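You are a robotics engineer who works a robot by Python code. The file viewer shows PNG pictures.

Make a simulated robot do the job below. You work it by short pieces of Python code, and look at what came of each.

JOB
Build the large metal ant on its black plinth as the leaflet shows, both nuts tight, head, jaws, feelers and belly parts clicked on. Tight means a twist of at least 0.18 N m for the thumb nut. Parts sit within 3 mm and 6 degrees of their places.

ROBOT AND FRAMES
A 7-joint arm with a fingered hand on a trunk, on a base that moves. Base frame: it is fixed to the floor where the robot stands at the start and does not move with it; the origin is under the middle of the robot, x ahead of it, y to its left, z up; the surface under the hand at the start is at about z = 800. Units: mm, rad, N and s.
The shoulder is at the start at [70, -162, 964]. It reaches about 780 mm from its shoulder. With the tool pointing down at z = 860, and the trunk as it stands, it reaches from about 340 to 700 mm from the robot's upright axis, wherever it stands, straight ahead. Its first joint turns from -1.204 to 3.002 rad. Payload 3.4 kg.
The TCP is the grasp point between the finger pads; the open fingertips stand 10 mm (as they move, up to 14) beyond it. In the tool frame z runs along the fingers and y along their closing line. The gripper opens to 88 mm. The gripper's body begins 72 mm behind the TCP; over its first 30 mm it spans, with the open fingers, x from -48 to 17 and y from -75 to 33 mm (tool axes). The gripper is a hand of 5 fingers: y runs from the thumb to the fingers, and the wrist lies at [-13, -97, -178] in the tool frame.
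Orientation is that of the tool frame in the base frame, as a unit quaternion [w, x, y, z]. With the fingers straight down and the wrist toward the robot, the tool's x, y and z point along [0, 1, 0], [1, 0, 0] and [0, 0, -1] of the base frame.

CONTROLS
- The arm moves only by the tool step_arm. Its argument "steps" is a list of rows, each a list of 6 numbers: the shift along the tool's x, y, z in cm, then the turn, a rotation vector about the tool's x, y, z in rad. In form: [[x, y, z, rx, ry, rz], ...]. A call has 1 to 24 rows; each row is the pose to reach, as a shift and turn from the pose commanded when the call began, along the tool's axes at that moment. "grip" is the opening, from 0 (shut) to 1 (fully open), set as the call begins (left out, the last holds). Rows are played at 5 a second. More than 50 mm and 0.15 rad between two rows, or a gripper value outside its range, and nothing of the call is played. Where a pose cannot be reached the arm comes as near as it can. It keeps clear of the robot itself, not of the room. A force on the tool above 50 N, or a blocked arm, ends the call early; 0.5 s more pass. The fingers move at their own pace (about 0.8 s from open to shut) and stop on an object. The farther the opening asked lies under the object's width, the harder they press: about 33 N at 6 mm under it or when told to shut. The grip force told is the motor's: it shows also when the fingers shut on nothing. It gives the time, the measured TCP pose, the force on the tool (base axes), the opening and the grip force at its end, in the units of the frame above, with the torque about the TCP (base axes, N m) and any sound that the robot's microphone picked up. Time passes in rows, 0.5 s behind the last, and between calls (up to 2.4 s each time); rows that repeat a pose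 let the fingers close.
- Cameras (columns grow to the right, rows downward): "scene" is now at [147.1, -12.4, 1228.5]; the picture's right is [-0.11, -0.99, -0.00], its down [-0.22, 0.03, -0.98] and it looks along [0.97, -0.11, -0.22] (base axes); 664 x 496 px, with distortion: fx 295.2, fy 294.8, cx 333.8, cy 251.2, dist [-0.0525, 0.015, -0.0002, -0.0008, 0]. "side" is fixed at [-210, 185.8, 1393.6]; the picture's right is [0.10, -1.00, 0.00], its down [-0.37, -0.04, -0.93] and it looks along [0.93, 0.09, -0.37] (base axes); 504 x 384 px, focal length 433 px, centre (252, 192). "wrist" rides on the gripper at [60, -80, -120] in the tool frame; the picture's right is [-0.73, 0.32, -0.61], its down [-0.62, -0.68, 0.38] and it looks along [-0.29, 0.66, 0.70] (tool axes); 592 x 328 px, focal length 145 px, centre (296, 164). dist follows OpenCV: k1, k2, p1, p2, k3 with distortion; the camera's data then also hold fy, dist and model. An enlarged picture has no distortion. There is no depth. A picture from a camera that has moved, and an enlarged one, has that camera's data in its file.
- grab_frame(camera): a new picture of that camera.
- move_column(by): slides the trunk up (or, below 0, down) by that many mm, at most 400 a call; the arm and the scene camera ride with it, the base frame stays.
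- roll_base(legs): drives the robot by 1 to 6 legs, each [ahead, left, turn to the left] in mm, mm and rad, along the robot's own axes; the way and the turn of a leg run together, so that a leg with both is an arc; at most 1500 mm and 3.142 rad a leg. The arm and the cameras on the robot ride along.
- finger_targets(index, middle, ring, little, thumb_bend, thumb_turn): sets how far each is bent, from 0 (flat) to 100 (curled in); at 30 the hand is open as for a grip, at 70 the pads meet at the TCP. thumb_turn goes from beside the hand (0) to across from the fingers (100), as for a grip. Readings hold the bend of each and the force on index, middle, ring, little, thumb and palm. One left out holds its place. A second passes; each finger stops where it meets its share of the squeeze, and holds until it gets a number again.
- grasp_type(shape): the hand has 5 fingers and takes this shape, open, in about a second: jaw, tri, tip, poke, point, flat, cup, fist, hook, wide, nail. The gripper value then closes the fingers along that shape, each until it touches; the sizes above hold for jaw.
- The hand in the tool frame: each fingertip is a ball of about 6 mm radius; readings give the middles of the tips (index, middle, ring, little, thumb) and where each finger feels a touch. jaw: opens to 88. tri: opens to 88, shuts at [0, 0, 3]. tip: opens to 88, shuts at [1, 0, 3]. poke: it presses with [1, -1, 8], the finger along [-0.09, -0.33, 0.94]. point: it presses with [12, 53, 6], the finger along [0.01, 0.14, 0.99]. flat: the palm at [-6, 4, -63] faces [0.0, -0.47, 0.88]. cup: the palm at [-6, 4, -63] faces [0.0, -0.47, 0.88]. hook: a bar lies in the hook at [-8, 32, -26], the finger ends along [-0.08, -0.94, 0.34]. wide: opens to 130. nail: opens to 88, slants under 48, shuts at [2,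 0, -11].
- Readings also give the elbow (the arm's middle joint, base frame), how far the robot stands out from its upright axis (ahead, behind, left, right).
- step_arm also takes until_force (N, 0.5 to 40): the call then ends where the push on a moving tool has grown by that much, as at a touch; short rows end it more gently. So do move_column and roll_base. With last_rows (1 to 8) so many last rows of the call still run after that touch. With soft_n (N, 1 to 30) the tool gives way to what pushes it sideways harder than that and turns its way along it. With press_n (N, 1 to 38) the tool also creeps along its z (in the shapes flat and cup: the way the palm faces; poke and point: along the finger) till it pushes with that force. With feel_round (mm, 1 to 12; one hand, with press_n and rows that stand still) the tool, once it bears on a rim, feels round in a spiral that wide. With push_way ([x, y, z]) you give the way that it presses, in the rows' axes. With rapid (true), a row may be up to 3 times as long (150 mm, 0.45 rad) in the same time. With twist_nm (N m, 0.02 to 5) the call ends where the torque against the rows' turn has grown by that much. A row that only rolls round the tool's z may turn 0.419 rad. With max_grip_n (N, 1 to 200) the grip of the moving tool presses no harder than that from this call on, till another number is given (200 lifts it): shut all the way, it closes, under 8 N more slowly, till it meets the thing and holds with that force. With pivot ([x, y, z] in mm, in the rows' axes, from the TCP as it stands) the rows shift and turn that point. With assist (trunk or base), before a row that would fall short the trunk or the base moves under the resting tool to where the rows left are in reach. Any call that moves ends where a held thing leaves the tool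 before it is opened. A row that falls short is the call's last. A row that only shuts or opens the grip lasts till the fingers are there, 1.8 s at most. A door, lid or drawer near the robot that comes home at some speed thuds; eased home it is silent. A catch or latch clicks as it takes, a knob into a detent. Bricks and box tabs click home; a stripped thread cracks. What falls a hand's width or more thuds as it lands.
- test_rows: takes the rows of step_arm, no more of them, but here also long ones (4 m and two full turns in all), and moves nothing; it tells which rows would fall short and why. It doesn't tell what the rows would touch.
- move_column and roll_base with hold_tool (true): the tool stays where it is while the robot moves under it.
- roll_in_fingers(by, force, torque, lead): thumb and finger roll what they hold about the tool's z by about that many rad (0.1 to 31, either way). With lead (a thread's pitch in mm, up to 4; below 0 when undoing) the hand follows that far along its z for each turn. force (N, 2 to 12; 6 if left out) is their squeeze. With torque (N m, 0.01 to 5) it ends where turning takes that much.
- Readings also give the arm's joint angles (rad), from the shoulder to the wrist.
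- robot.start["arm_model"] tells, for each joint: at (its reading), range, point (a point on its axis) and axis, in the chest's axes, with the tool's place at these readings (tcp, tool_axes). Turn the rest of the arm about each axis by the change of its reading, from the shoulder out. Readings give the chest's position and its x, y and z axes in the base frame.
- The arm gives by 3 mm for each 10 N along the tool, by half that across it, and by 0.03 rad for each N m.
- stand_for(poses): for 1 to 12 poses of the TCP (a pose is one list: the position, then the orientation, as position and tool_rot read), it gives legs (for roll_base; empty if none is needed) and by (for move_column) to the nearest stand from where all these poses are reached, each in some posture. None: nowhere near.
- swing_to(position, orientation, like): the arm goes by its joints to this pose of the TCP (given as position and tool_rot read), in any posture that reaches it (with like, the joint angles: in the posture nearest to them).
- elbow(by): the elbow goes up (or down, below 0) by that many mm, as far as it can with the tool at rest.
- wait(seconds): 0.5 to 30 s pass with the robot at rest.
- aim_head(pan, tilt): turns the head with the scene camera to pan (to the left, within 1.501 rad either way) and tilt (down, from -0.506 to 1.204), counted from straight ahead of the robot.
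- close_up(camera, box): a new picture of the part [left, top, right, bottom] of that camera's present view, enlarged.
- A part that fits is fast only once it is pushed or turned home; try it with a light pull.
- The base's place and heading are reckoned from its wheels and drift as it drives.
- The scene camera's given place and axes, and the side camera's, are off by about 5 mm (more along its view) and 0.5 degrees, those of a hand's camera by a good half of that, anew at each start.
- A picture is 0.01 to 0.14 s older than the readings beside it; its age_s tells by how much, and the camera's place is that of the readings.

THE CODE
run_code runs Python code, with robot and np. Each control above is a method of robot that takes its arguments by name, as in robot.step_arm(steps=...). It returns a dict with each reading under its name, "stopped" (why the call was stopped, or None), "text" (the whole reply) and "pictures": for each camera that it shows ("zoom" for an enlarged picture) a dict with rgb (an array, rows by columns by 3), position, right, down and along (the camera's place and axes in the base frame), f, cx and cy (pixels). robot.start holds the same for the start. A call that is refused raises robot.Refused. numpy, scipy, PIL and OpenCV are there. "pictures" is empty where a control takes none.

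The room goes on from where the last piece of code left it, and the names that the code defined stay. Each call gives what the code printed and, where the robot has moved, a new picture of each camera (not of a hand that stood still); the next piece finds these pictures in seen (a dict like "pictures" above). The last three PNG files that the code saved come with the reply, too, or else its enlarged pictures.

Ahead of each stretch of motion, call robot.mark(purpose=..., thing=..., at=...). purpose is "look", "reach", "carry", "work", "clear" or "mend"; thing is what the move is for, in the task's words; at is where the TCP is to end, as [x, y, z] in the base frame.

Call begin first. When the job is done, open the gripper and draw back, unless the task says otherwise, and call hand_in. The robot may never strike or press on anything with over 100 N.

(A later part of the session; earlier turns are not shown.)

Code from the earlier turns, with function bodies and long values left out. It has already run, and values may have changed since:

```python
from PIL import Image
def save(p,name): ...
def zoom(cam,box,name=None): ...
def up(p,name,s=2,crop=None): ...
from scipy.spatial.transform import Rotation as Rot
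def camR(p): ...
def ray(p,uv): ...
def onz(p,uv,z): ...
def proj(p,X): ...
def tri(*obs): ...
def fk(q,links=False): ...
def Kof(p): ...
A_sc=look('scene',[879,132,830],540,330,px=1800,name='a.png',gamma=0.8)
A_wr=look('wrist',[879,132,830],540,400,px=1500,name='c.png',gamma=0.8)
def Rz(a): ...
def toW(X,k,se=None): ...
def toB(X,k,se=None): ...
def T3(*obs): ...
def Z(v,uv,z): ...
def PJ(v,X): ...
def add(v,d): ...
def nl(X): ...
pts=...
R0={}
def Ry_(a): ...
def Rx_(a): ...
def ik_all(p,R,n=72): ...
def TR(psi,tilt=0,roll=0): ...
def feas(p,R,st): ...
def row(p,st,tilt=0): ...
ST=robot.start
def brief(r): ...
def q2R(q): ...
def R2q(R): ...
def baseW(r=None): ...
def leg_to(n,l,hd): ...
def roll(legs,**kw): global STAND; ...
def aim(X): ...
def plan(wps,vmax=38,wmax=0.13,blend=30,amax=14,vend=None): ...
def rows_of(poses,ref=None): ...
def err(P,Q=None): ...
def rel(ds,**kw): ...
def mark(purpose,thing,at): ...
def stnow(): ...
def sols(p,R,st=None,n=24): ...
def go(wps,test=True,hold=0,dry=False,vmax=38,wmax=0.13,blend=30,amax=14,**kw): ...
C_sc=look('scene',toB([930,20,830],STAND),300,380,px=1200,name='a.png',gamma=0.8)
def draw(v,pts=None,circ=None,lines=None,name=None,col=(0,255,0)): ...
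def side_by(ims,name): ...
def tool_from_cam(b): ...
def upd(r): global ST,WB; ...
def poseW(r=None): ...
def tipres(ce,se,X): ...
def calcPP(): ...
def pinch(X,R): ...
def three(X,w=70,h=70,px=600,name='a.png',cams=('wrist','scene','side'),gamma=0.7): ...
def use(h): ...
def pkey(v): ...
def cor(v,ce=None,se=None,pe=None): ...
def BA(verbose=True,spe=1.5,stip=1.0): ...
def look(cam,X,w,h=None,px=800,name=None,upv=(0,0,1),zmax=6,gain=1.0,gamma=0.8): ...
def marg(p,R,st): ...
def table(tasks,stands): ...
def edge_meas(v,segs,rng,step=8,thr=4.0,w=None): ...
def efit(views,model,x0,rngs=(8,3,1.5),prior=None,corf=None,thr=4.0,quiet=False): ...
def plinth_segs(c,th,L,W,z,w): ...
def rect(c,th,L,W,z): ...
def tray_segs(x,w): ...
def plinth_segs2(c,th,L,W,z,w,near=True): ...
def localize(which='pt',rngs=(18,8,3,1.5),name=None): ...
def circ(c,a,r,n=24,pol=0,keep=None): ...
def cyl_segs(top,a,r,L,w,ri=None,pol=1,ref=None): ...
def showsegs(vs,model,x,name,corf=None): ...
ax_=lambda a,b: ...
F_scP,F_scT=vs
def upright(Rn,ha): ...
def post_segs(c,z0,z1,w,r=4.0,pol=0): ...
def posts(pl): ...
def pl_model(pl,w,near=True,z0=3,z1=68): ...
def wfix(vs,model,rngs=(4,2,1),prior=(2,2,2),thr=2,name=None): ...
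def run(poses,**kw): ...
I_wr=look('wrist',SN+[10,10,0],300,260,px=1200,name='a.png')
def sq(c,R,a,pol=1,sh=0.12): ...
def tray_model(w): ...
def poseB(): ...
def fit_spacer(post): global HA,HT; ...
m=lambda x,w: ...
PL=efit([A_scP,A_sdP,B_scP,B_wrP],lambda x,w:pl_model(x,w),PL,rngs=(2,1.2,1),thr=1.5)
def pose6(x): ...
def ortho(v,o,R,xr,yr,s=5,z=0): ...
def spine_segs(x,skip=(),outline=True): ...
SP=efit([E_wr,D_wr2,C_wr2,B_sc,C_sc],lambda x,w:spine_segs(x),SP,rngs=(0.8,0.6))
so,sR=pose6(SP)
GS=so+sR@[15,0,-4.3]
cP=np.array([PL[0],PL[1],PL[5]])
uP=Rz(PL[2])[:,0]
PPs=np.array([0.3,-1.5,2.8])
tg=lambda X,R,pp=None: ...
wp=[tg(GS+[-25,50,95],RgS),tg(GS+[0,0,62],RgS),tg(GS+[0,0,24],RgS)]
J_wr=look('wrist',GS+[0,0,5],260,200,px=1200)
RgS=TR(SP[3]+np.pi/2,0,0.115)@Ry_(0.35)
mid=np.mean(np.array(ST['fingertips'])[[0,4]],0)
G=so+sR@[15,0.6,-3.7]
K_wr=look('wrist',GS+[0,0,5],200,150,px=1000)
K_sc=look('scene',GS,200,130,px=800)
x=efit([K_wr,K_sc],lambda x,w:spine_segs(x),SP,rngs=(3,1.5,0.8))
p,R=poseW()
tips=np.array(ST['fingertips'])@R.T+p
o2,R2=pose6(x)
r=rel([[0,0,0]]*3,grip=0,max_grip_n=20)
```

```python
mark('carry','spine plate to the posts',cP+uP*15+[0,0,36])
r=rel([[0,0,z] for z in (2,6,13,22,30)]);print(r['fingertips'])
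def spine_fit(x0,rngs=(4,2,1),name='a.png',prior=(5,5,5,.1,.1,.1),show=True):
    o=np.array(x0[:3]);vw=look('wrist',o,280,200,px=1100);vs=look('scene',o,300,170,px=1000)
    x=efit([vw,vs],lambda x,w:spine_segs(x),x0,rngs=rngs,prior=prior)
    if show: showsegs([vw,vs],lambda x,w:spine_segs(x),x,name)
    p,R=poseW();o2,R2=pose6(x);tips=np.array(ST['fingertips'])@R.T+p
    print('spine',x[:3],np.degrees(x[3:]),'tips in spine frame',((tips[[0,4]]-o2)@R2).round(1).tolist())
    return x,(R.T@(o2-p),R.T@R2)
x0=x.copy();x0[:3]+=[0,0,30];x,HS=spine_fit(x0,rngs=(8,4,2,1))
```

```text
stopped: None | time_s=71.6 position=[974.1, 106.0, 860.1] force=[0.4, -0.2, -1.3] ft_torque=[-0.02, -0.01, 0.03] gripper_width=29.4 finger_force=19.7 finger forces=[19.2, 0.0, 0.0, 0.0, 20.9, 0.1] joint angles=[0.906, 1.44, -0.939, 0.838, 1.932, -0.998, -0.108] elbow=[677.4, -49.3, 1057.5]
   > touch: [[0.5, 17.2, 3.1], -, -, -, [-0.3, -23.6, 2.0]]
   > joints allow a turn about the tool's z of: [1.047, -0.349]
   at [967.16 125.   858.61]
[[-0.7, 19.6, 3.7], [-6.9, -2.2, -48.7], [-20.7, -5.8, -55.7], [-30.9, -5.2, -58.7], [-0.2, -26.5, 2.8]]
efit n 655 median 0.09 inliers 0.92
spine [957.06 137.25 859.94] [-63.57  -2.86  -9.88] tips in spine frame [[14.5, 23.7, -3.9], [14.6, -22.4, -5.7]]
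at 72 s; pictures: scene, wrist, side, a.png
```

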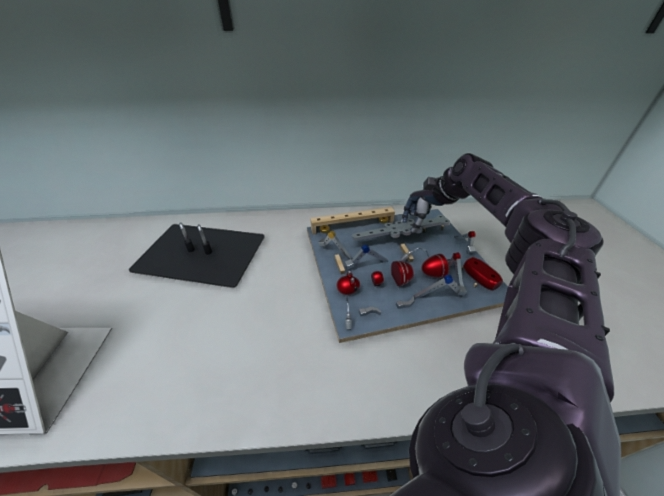

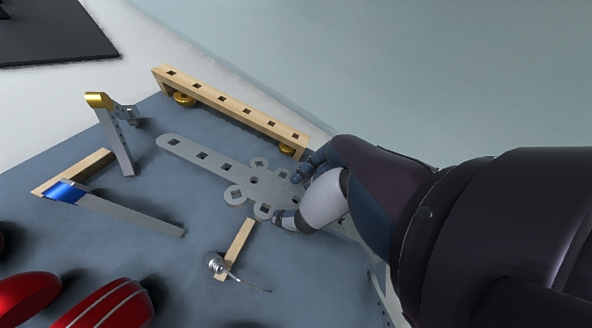

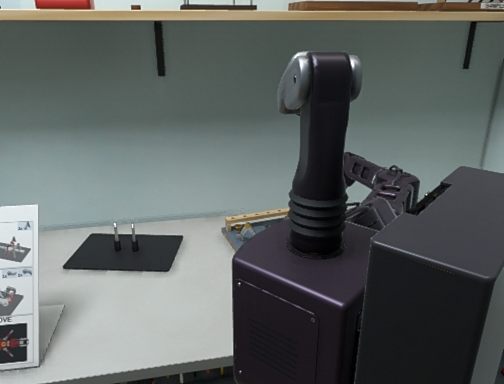

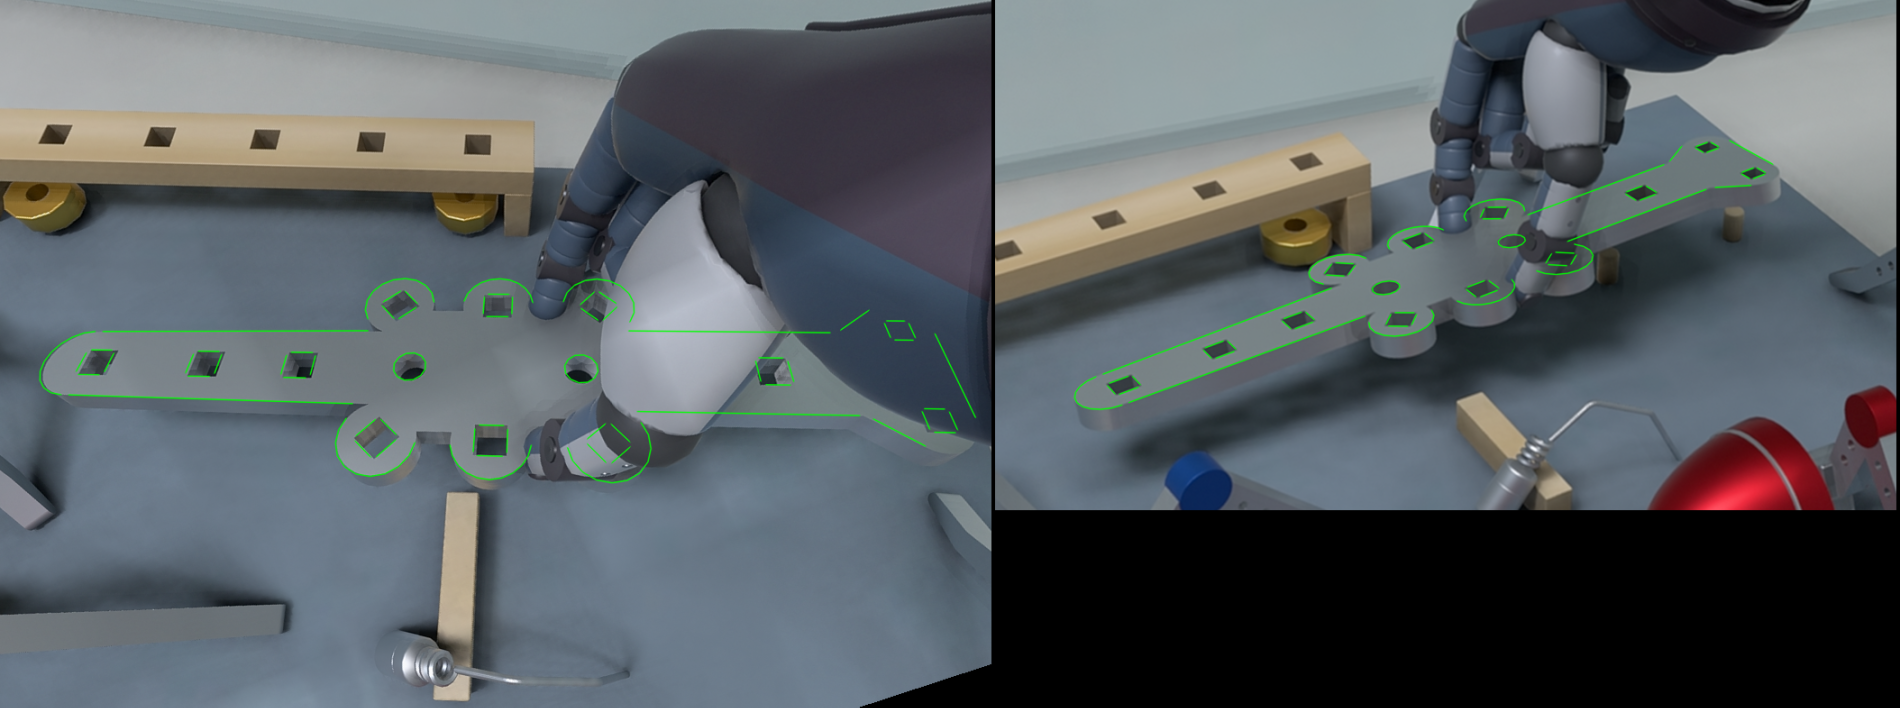

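```python
def tool_for(o,Ro,H): R=Ro@H[1].T; return (np.array(o,float)-R@H[0],R)
cP=np.array([PL[0],PL[1],PL[5]]);RA=Rz(PL[2])
p,R=poseW();T=tool_for([cP[0],cP[1],916],RA,HS)
wp=[(p+[0,0,80],R),(T[0]+[20,-60,25],T[1]),T]
r=go(wp,blend=25,vmax=34,amax=11);print(r['fingertips'])
wfix([look('wrist',[PL[0],PL[1],830],380,380,px=1200,gamma=0.6)],lambda w:pl_model(PL,w,z0=33))
def cur(H): p,R=poseW();return np.concatenate([p+R@H[0],Rot.from_matrix(R@H[1]).as_euler('ZYX')])
x,HS=spine_fit(cur(HS),rngs=(6,3,2,1));print(cP,np.degrees(PL[2]))
```

```text
stopped: None | time_s=77.0 position=[830.0, 601.7, 912.9] force=[0.7, -1.1, -2.0] ft_torque=[-0.01, 0.01, -0.01] gripper_width=29.3 finger_force=20.3 finger forces=[18.7, 0.0, 0.0, 0.0, 20.2, 0.0] joint angles=[1.389, 0.353, -1.119, 0.782, 0.565, -1.185, 1.487] elbow=[634.3, 271.0, 1041.5]
   > touch: [[-0.3, 17.3, 2.8], -, -, -, [-0.5, -22.9, 2.4]]
   > joints allow a turn about the tool's z of: [0.349, -1.047]
   at [811.4  617.42 911.5 ] off [ 0.92  1.54 -3.05] deg [-0.17  0.17  0.2 ]
[[-0.7, 19.6, 3.7], [-6.9, -2.2, -48.7], [-20.7, -5.8, -55.7], [-30.9, -5.2, -58.7], [-0.7, -26.5, 2.6]]
efit n 198 median 0.05 inliers 0.95
hand pose fix [-1.01 -0.61 -1.14] (was [ 0.62 -0.   -1.4 ] )
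efit n 417 median 0.32 inliers 0.63
spine [806.61 632.6  907.83] [-85.03  -2.6   -1.54] tips in spine frame [[15.9, 21.6, 1.2], [14.8, -24.5, -1.6]]
[805.86 631.07 808.83] -87.32447569339529
at 77 s; pictures: scene, wrist, side, a.png
```

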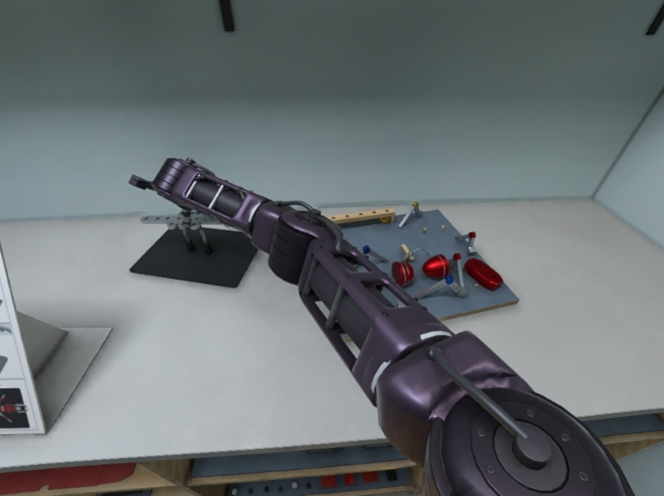

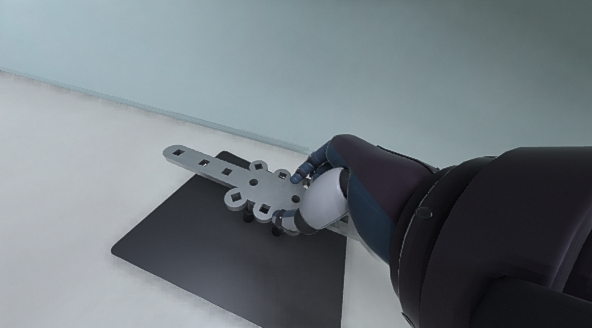

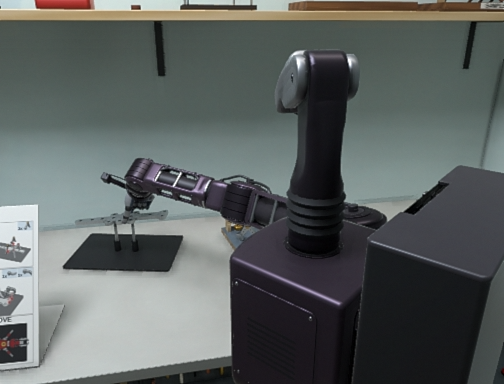

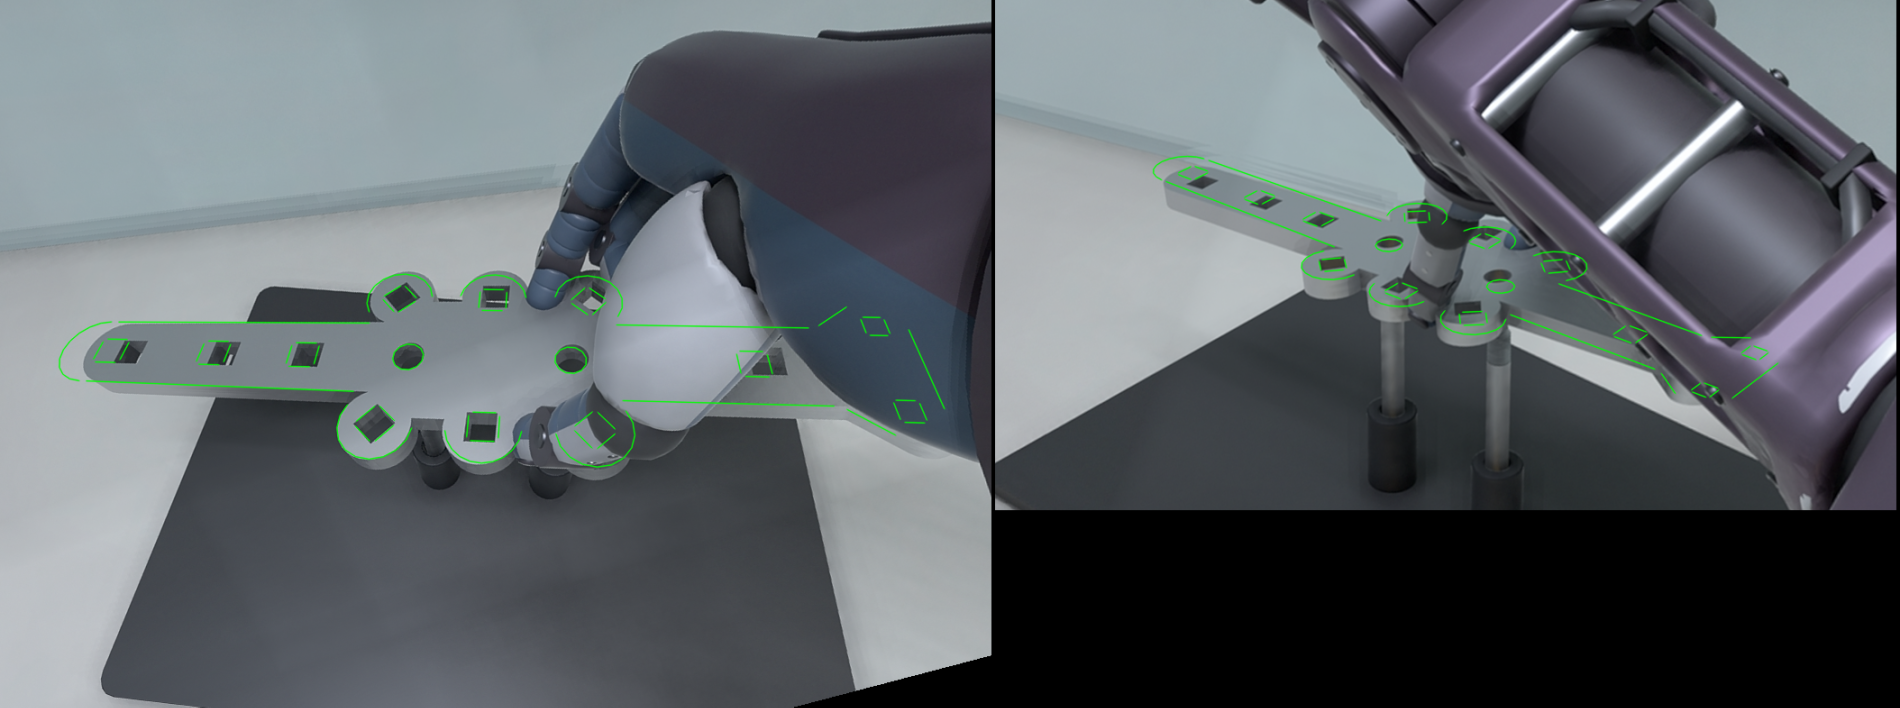

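```python
def score(views,segs_fn,tol=0.5):
    s=0
    for v in views:
        w=cor(v);sg=segs_fn(w);sc_=v['f']/np.linalg.norm(np.mean([a[0] for a in sg],0)-w['position'])
        for si,t,uv,nr in edge_meas(v,sg,max(2,1.0*sc_),w=w):
            d=abs((proj(w,np.array(sg[si][0])*(1-t)+np.array(sg[si][1])*t)[0]-uv)@nr)/sc_;s+=d<tol
    return s
def pivoted(H,a,piv):
    Q=Ry_(a);return (piv+Q@(H[0]-piv),Q@H[1])
HS0=(R.T@(cP-cP),None)
p,R=poseW();Rn=T[1].T@RA;HS0=(T[1].T@(np.array([cP[0],cP[1],916])-T[0]),Rn)
def spine_fit2(H,angs=(0,.05,.1,.15,.2),cams=('wrist','scene','side'),name='a.png'):
    o=cur(H)[:3];vs=[look(c,o,290,190 if c=='wrist' else 150,px=1000) for c in cams];best=None
    piv=np.mean(np.array(ST['fingertips'])[[0,4]],0)
    for a in angs:
        x=efit(vs[:1],lambda x,w:spine_segs(x),cur(pivoted(H,a,piv)),rngs=(3,1.5,0.8),prior=(3,3,3,.05,.05,.05),quiet=True)
        s=score(vs[:1],lambda w:spine_segs(x));print(a,s,end='; ')
        if best is None or s>best[0]: best=(s,x)
    print('wrist only',best[1][:3],np.degrees(best[1][3:]))
    x=efit(vs,lambda x,w:spine_segs(x),best[1],rngs=(1.5,0.8))
    showsegs(vs[::2] if len(vs)>2 else vs,lambda x,w:spine_segs(x),x,name)
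    p,R=poseW();o2,R2=pose6(x);tips=np.array(ST['fingertips'])@R.T+p
    print('spine',x[:3],np.degrees(x[3:]),'tips in spine frame',((tips[[0,4]]-o2)@R2).round(1).tolist())
    return x,(R.T@(o2-p),R.T@R2)
x,HS=spine_fit2(HS0,angs=(-.2,-.15,-.1,-.05,0,.05,.1,.15,.2))
```

```text
-0.2 289; -0.15 289; -0.1 289; -0.05 289; 0 291; 0.05 136; 0.1 73; 0.15 94; 0.2 86; wrist only [805.89 632.53 909.6 ] [-87.25  -6.66   0.86]
efit n 861 median 0.08 inliers 0.75
spine [805.77 632.51 909.92] [-87.13  -6.67   0.53] tips in spine frame [[14.8, 23.0, -2.7], [15.3, -23.1, -3.9]]
at 77 s; pictures: a.png
```

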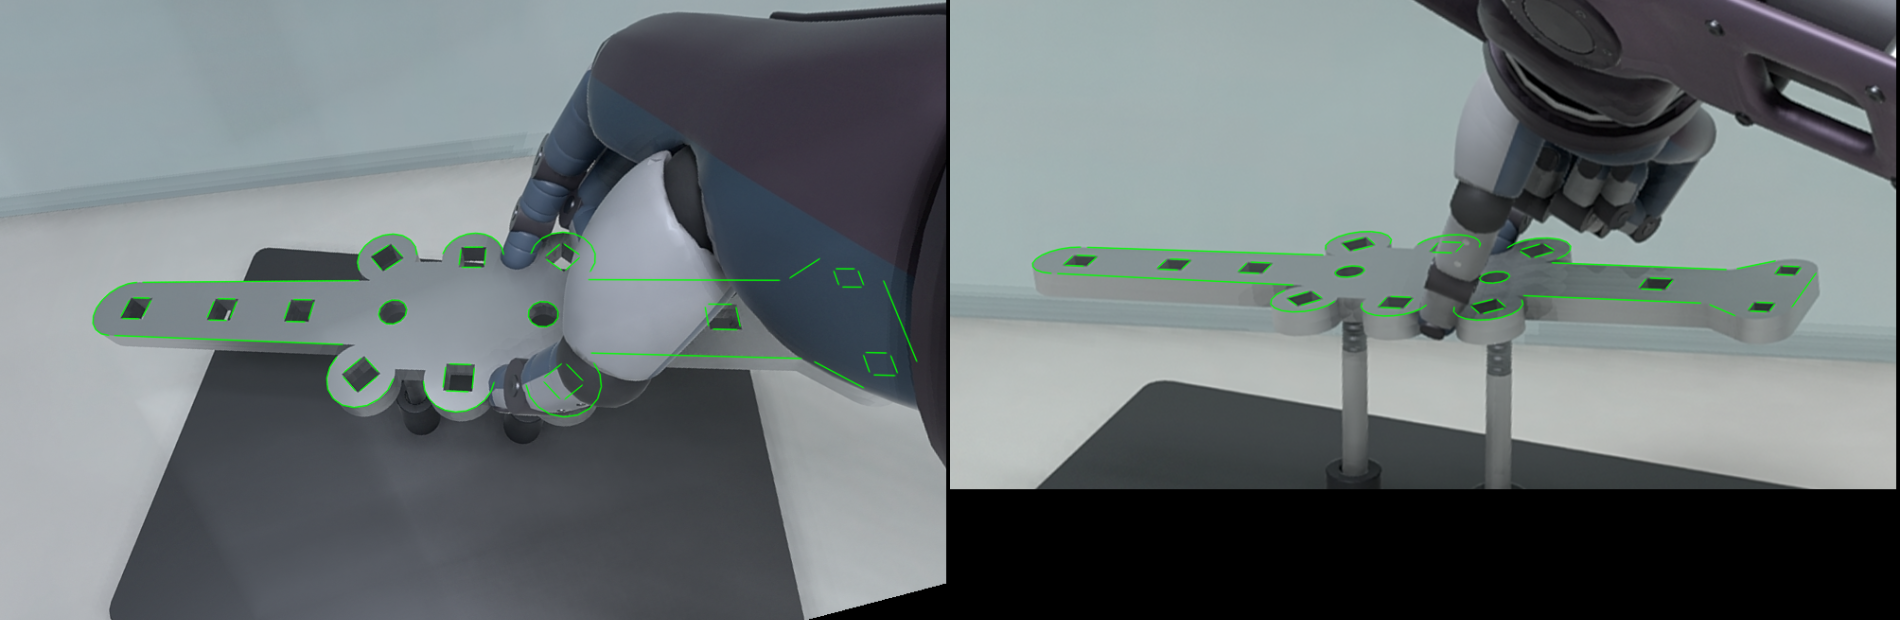

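```python
RL=RA@Ry_(np.radians(0.8))
ps=[tool_for([cP[0],cP[1],z],RA@Ry_(np.radians(a)),HS) for z,a in [(910,-2.5),(909,0.5),(906,0.8),(903,1),(900,1),(896,1.2),(890,1.4),(882,1.6),(872,1.8),(862,2),(856,2)]]
r=run(ps,until_force=5);print(r['fingertips'])
x,HS=spine_fit2(HS,angs=(-.05,0,.05),cams=('wrist','side'))
```

```text
stopped: None | time_s=80.2 position=[829.7, 598.9, 857.1] force=[-2.0, 0.4, -1.7] ft_torque=[-0.07, 0.0, 0.0] gripper_width=29.3 finger_force=20.0 finger forces=[18.0, 0.1, 0.0, 0.0, 20.7, 0.1] joint angles=[1.25, 0.44, -1.143, 0.913, 0.503, -1.016, 1.698] elbow=[642.7, 242.3, 997.9]
   > touch: [[0.2, 16.8, 2.7], -, -, -, [-0.2, -23.0, 3.4]]
   > joints allow a turn about the tool's z of: [0.524, -0.873]
   at [810.66 614.96 855.82] off [ 0.84 -0.25  0.44] deg [-0.01 -0.04 -0.19]
[[-0.7, 19.6, 3.7], [-6.9, -2.2, -48.7], [-20.7, -5.8, -55.7], [-30.9, -5.2, -58.7], [-0.5, -27.4, 3.3]]
-0.05 269; 0 269; 0.05 268; wrist only [806.52 630.67 856.39] [-87.3    1.67   0.35]
efit n 605 median 0.09 inliers 0.89
spine [805.52 630.08 858.31] [-87.4    1.42   0.28] tips in spine frame [[14.2, 24.2, -4.8], [14.1, -22.8, -6.4]]
at 80 s; pictures: scene, wrist, side, a.png
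```

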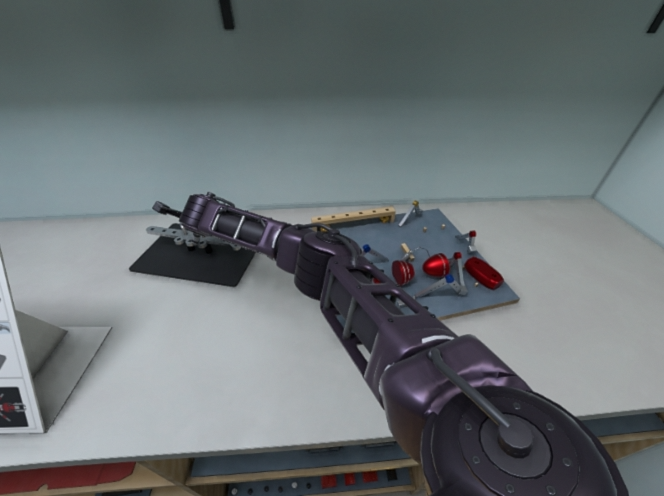

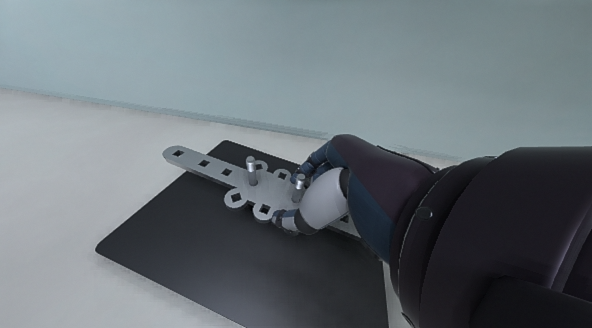

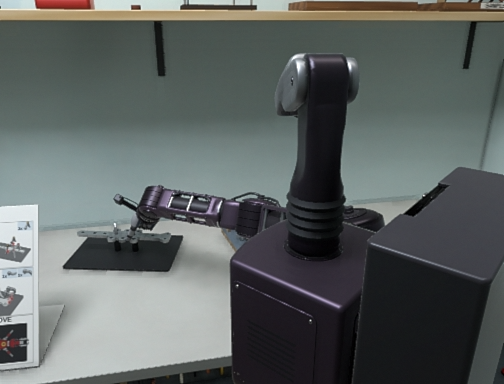

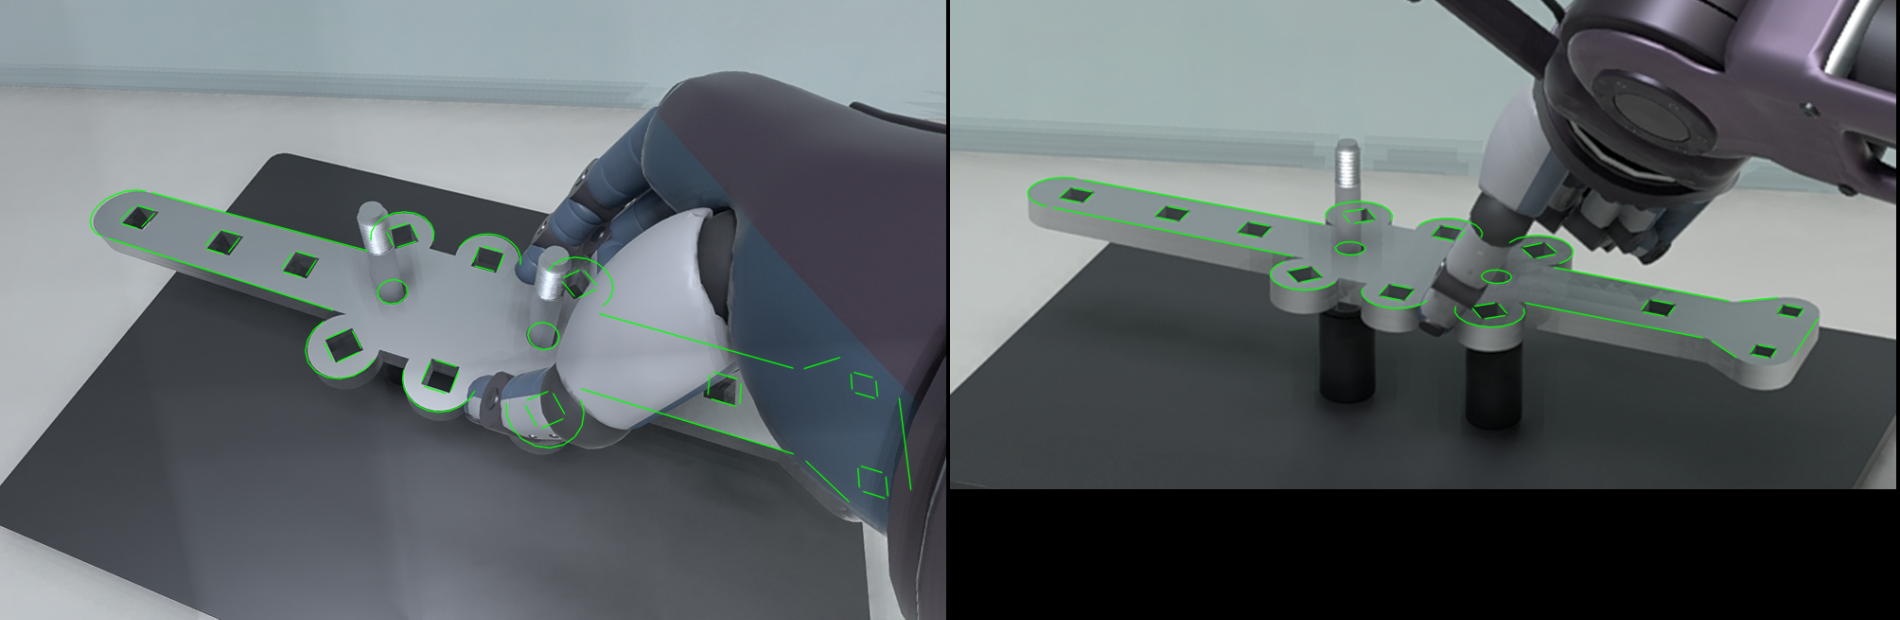

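```python
p,R=poseW();Q=Rot.from_rotvec(RA[:,1]*np.radians(-1.2)).as_matrix()
r=run([(p+[-0.4,0,-z],Q@R) for z in (3,6,8,10,12)],until_force=3.5)
mark('clear','spine plate',poseW()[0]+[0,0,80])
r=rel([[0,0,0]]*3+[[0,0,z] for z in (6,22,48,70,82)],grip=60/88)
x0=np.array([cP[0],cP[1],848.8,PL[2],0,0])
vs=[look(c,x0[:3],300,200,px=1000) for c in ('wrist','side','scene')]
wfix([look('wrist',[PL[0],PL[1],830],380,380,px=1200,gamma=0.6)],lambda w:plinth_segs2(PL[:2],*PL[2:],w))
for k in ([0],[1],[2],[0,1,2]):
    x=efit([vs[i] for i in k],lambda x,w:spine_segs(x),x0,rngs=(3,1.5,0.8),prior=None if len(k)>1 or k==[0] else (3,3,.05,.1,.1,.1));print(k,x[:3],np.degrees(x[3:]))
SP=x.copy();showsegs(vs[:2],lambda x,w:spine_segs(x),x,'a.png')
```

```text
stopped: stopped in row 5: the force on the tool changed by as much as was asked; the commanded pose now lies on the row's line, as far along as the tool got | time_s=82.1 position=[829.0, 599.7, 849.0] force=[-0.2, -0.5, -0.3] ft_torque=[0.01, 0.03, -0.01] gripper_width=29.3 finger_force=20.2 finger forces=[18.8, 0.0, 0.1, 0.1, 20.4, 0.1] joint angles=[1.243, 0.422, -1.147, 0.88, 0.497, -1.005, 1.688] elbow=[637.1, 252.0, 996.6]
   > touch: [[0.2, 17.5, 3.1], -, -, -, [-0.3, -23.1, 3.9]]
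   > joints allow a turn about the tool's z of: [0.349, -0.873]
   > stopped in row 5: the force on the tool changed by as much as was asked; the commanded pose now lies on the row's line, as far along as the tool got
   at [810.27 615.19 846.62] off [0.01 0.22 2.8 ] deg [ 0.2  -0.25 -0.05]
stopped: None | time_s=85.2 position=[831.7, 599.1, 927.6] force=[0.1, 0.2, -0.6] ft_torque=[-0.02, 0.0, 0.01] gripper_width=60.4 finger_force=0.0 finger forces=[0.0, 0.0, 0.0, 0.0, 0.0, 0.1] joint angles=[1.36, 0.442, -1.087, 0.942, 0.557, -1.159, 1.595] elbow=[651.0, 246.7, 1029.8]
   > joints allow a turn about the tool's z of: [0.524, -0.873]
   at [812.64 614.9  926.29]
efit n 203 median 0.12 inliers 1.00
hand pose fix [-0.07  0.41 -0.53] (was [ 0.11  0.05 -1.31] )
efit n 352 median 0.05 inliers 0.97
[0] [806.05 630.85 846.74] [-87.77  -0.01   0.17]
efit n 364 median 0.07 inliers 0.99
[1] [806.06 630.61 847.01] [-87.86   0.02   0.07]
efit n 351 median 0.05 inliers 0.99
[2] [804.25 629.33 848.79] [-87.97  -0.13   0.02]
efit n 1061 median 0.08 inliers 0.99
[0, 1, 2] [805.93 630.79 847.12] [-87.76   0.06   0.06]
at 85 s; pictures: scene, wrist, side, a.png
```

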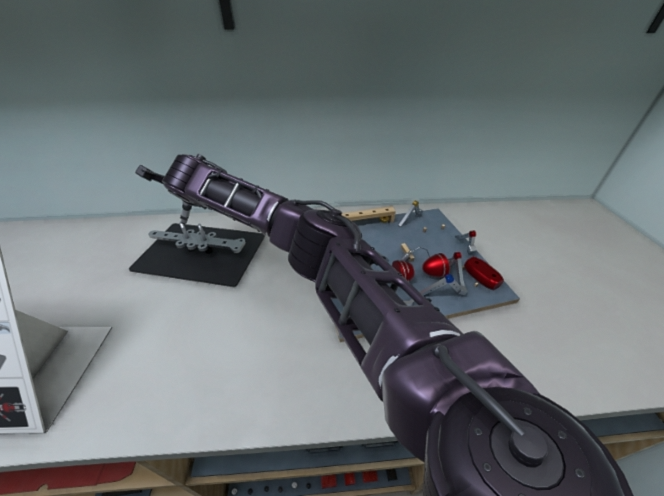

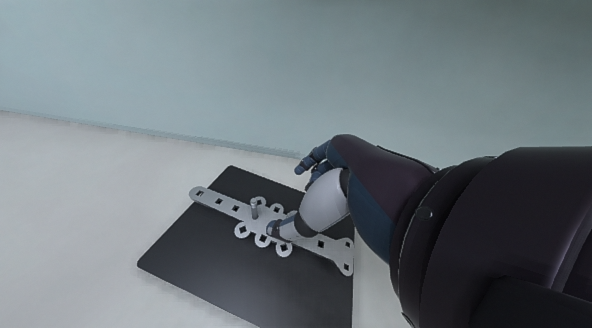

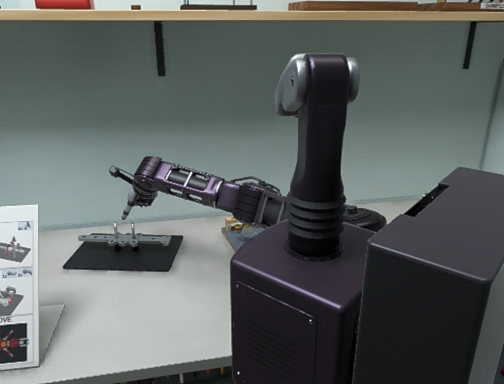

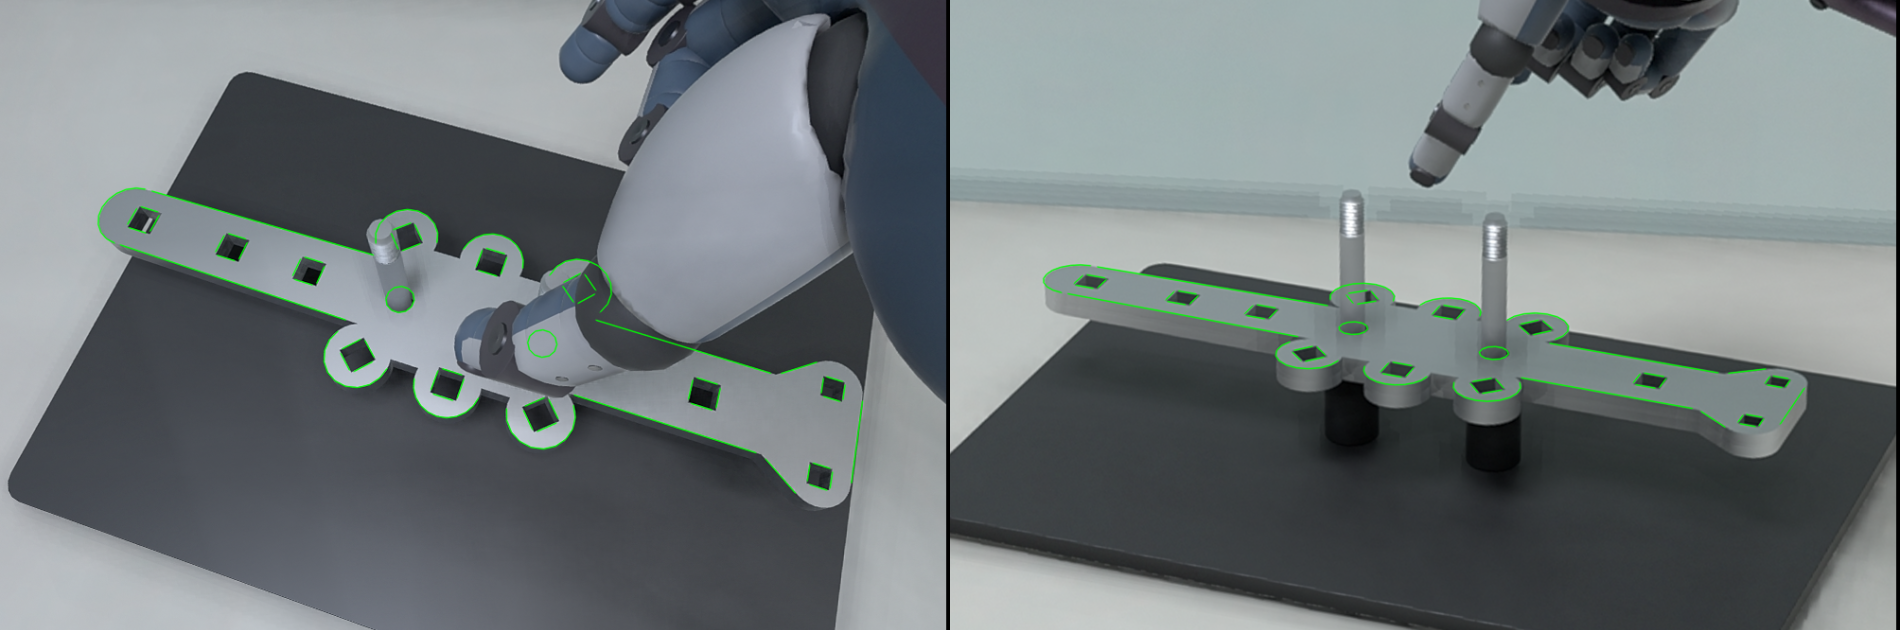

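```python
SP[4:]=0
for k,o in pts.items():
    X,e=T3(*o);R0[k]=X
for k in R0: print(k,R0[k],end='; ')
LEG={}
def legframe(k,hd):
    kn=R0['knee'+k];d=np.array([np.cos(hd),np.sin(hd),0]);return kn,np.column_stack([d,[0,0,1],np.cross(d,[0,0,1])])
hd=lambda a,b:np.arctan2(b[1]-a[1],b[0]-a[0])
H0=dict(B1=hd(R0['hipB1'],R0['footB1']),B2=hd(R0['hipB2'],R0['footB2']),Y2=hd(R0['hipY2'],R0['footY2']),R2=hd(R0['hipR2'],R0['footR2']),Y1=hd(R0['hipY1'],R0['kneeY1']),R1=hd(R0['hipR1'],R0['kneeR1']));print(H0)
def legview(k,v,off=4):
    o,R=legframe(k,H0[k]);s=np.sign((cor(v)['position']-o)@R[:,2]);return ortho(v,o,R,(-55,75),(-60,15),7,z=s*off)
Image.fromarray(np.vstack([np.hstack([legview('B2',C_sc),legview('B1',A_sc)]),np.hstack([legview('Y1',F_scT),legview('Y2',A_wr)]),np.hstack([legview('R2',I_wr),legview('R1',I_wr)])])).save('a.png')
```

```text
kneeB1 [837.89 215.33 869.43]; kneeB2 [783.11  38.51 869.39]; kneeY1 [873.08 301.79 868.2 ]; kneeY2 [1058.02  110.51  867.92]; kneeR1 [864.22  15.23 866.24]; kneeR2 [954.64 -28.09 866.34]; footB1 [870.49 161.85 815.05]; footB2 [766.    97.5  817.82]; footY2 [1012.87  144.46  818.48]; footR2 [995.79  -4.56 818.61]; hipB1 [820.08 247.63 834.08]; hipB2 [793.13   1.52 832.55]; hipY1 [879.33 328.34 832.47]; hipY2 [1078.15   91.38  832.13]; hipR2 [936.6  -34.9  835.21]; hipR1 [873.43  22.6  834.58]; head [758.96 238.71 829.29]; waist [787.55 179.94 836.06]; bel1 [816.63 128.12 835.23]; bel2 [844.82  56.65 842.61]; jaw1 [701.45 198.6  825.94]; jaw2 [736.62 126.94 826.32]; fe1 [663.89 219.99 827.06]; {'B1': np.float64(-1.039423414164977), 'B2': np.float64(1.846254529254963), 'Y2': np.float64(2.4589312213206163), 'R2': np.float64(0.47368598820231855), 'Y1': np.float64(-1.8019781234858159), 'R1': np.float64(-2.4667833185995964)}
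at 85 s; pictures: a.png
```

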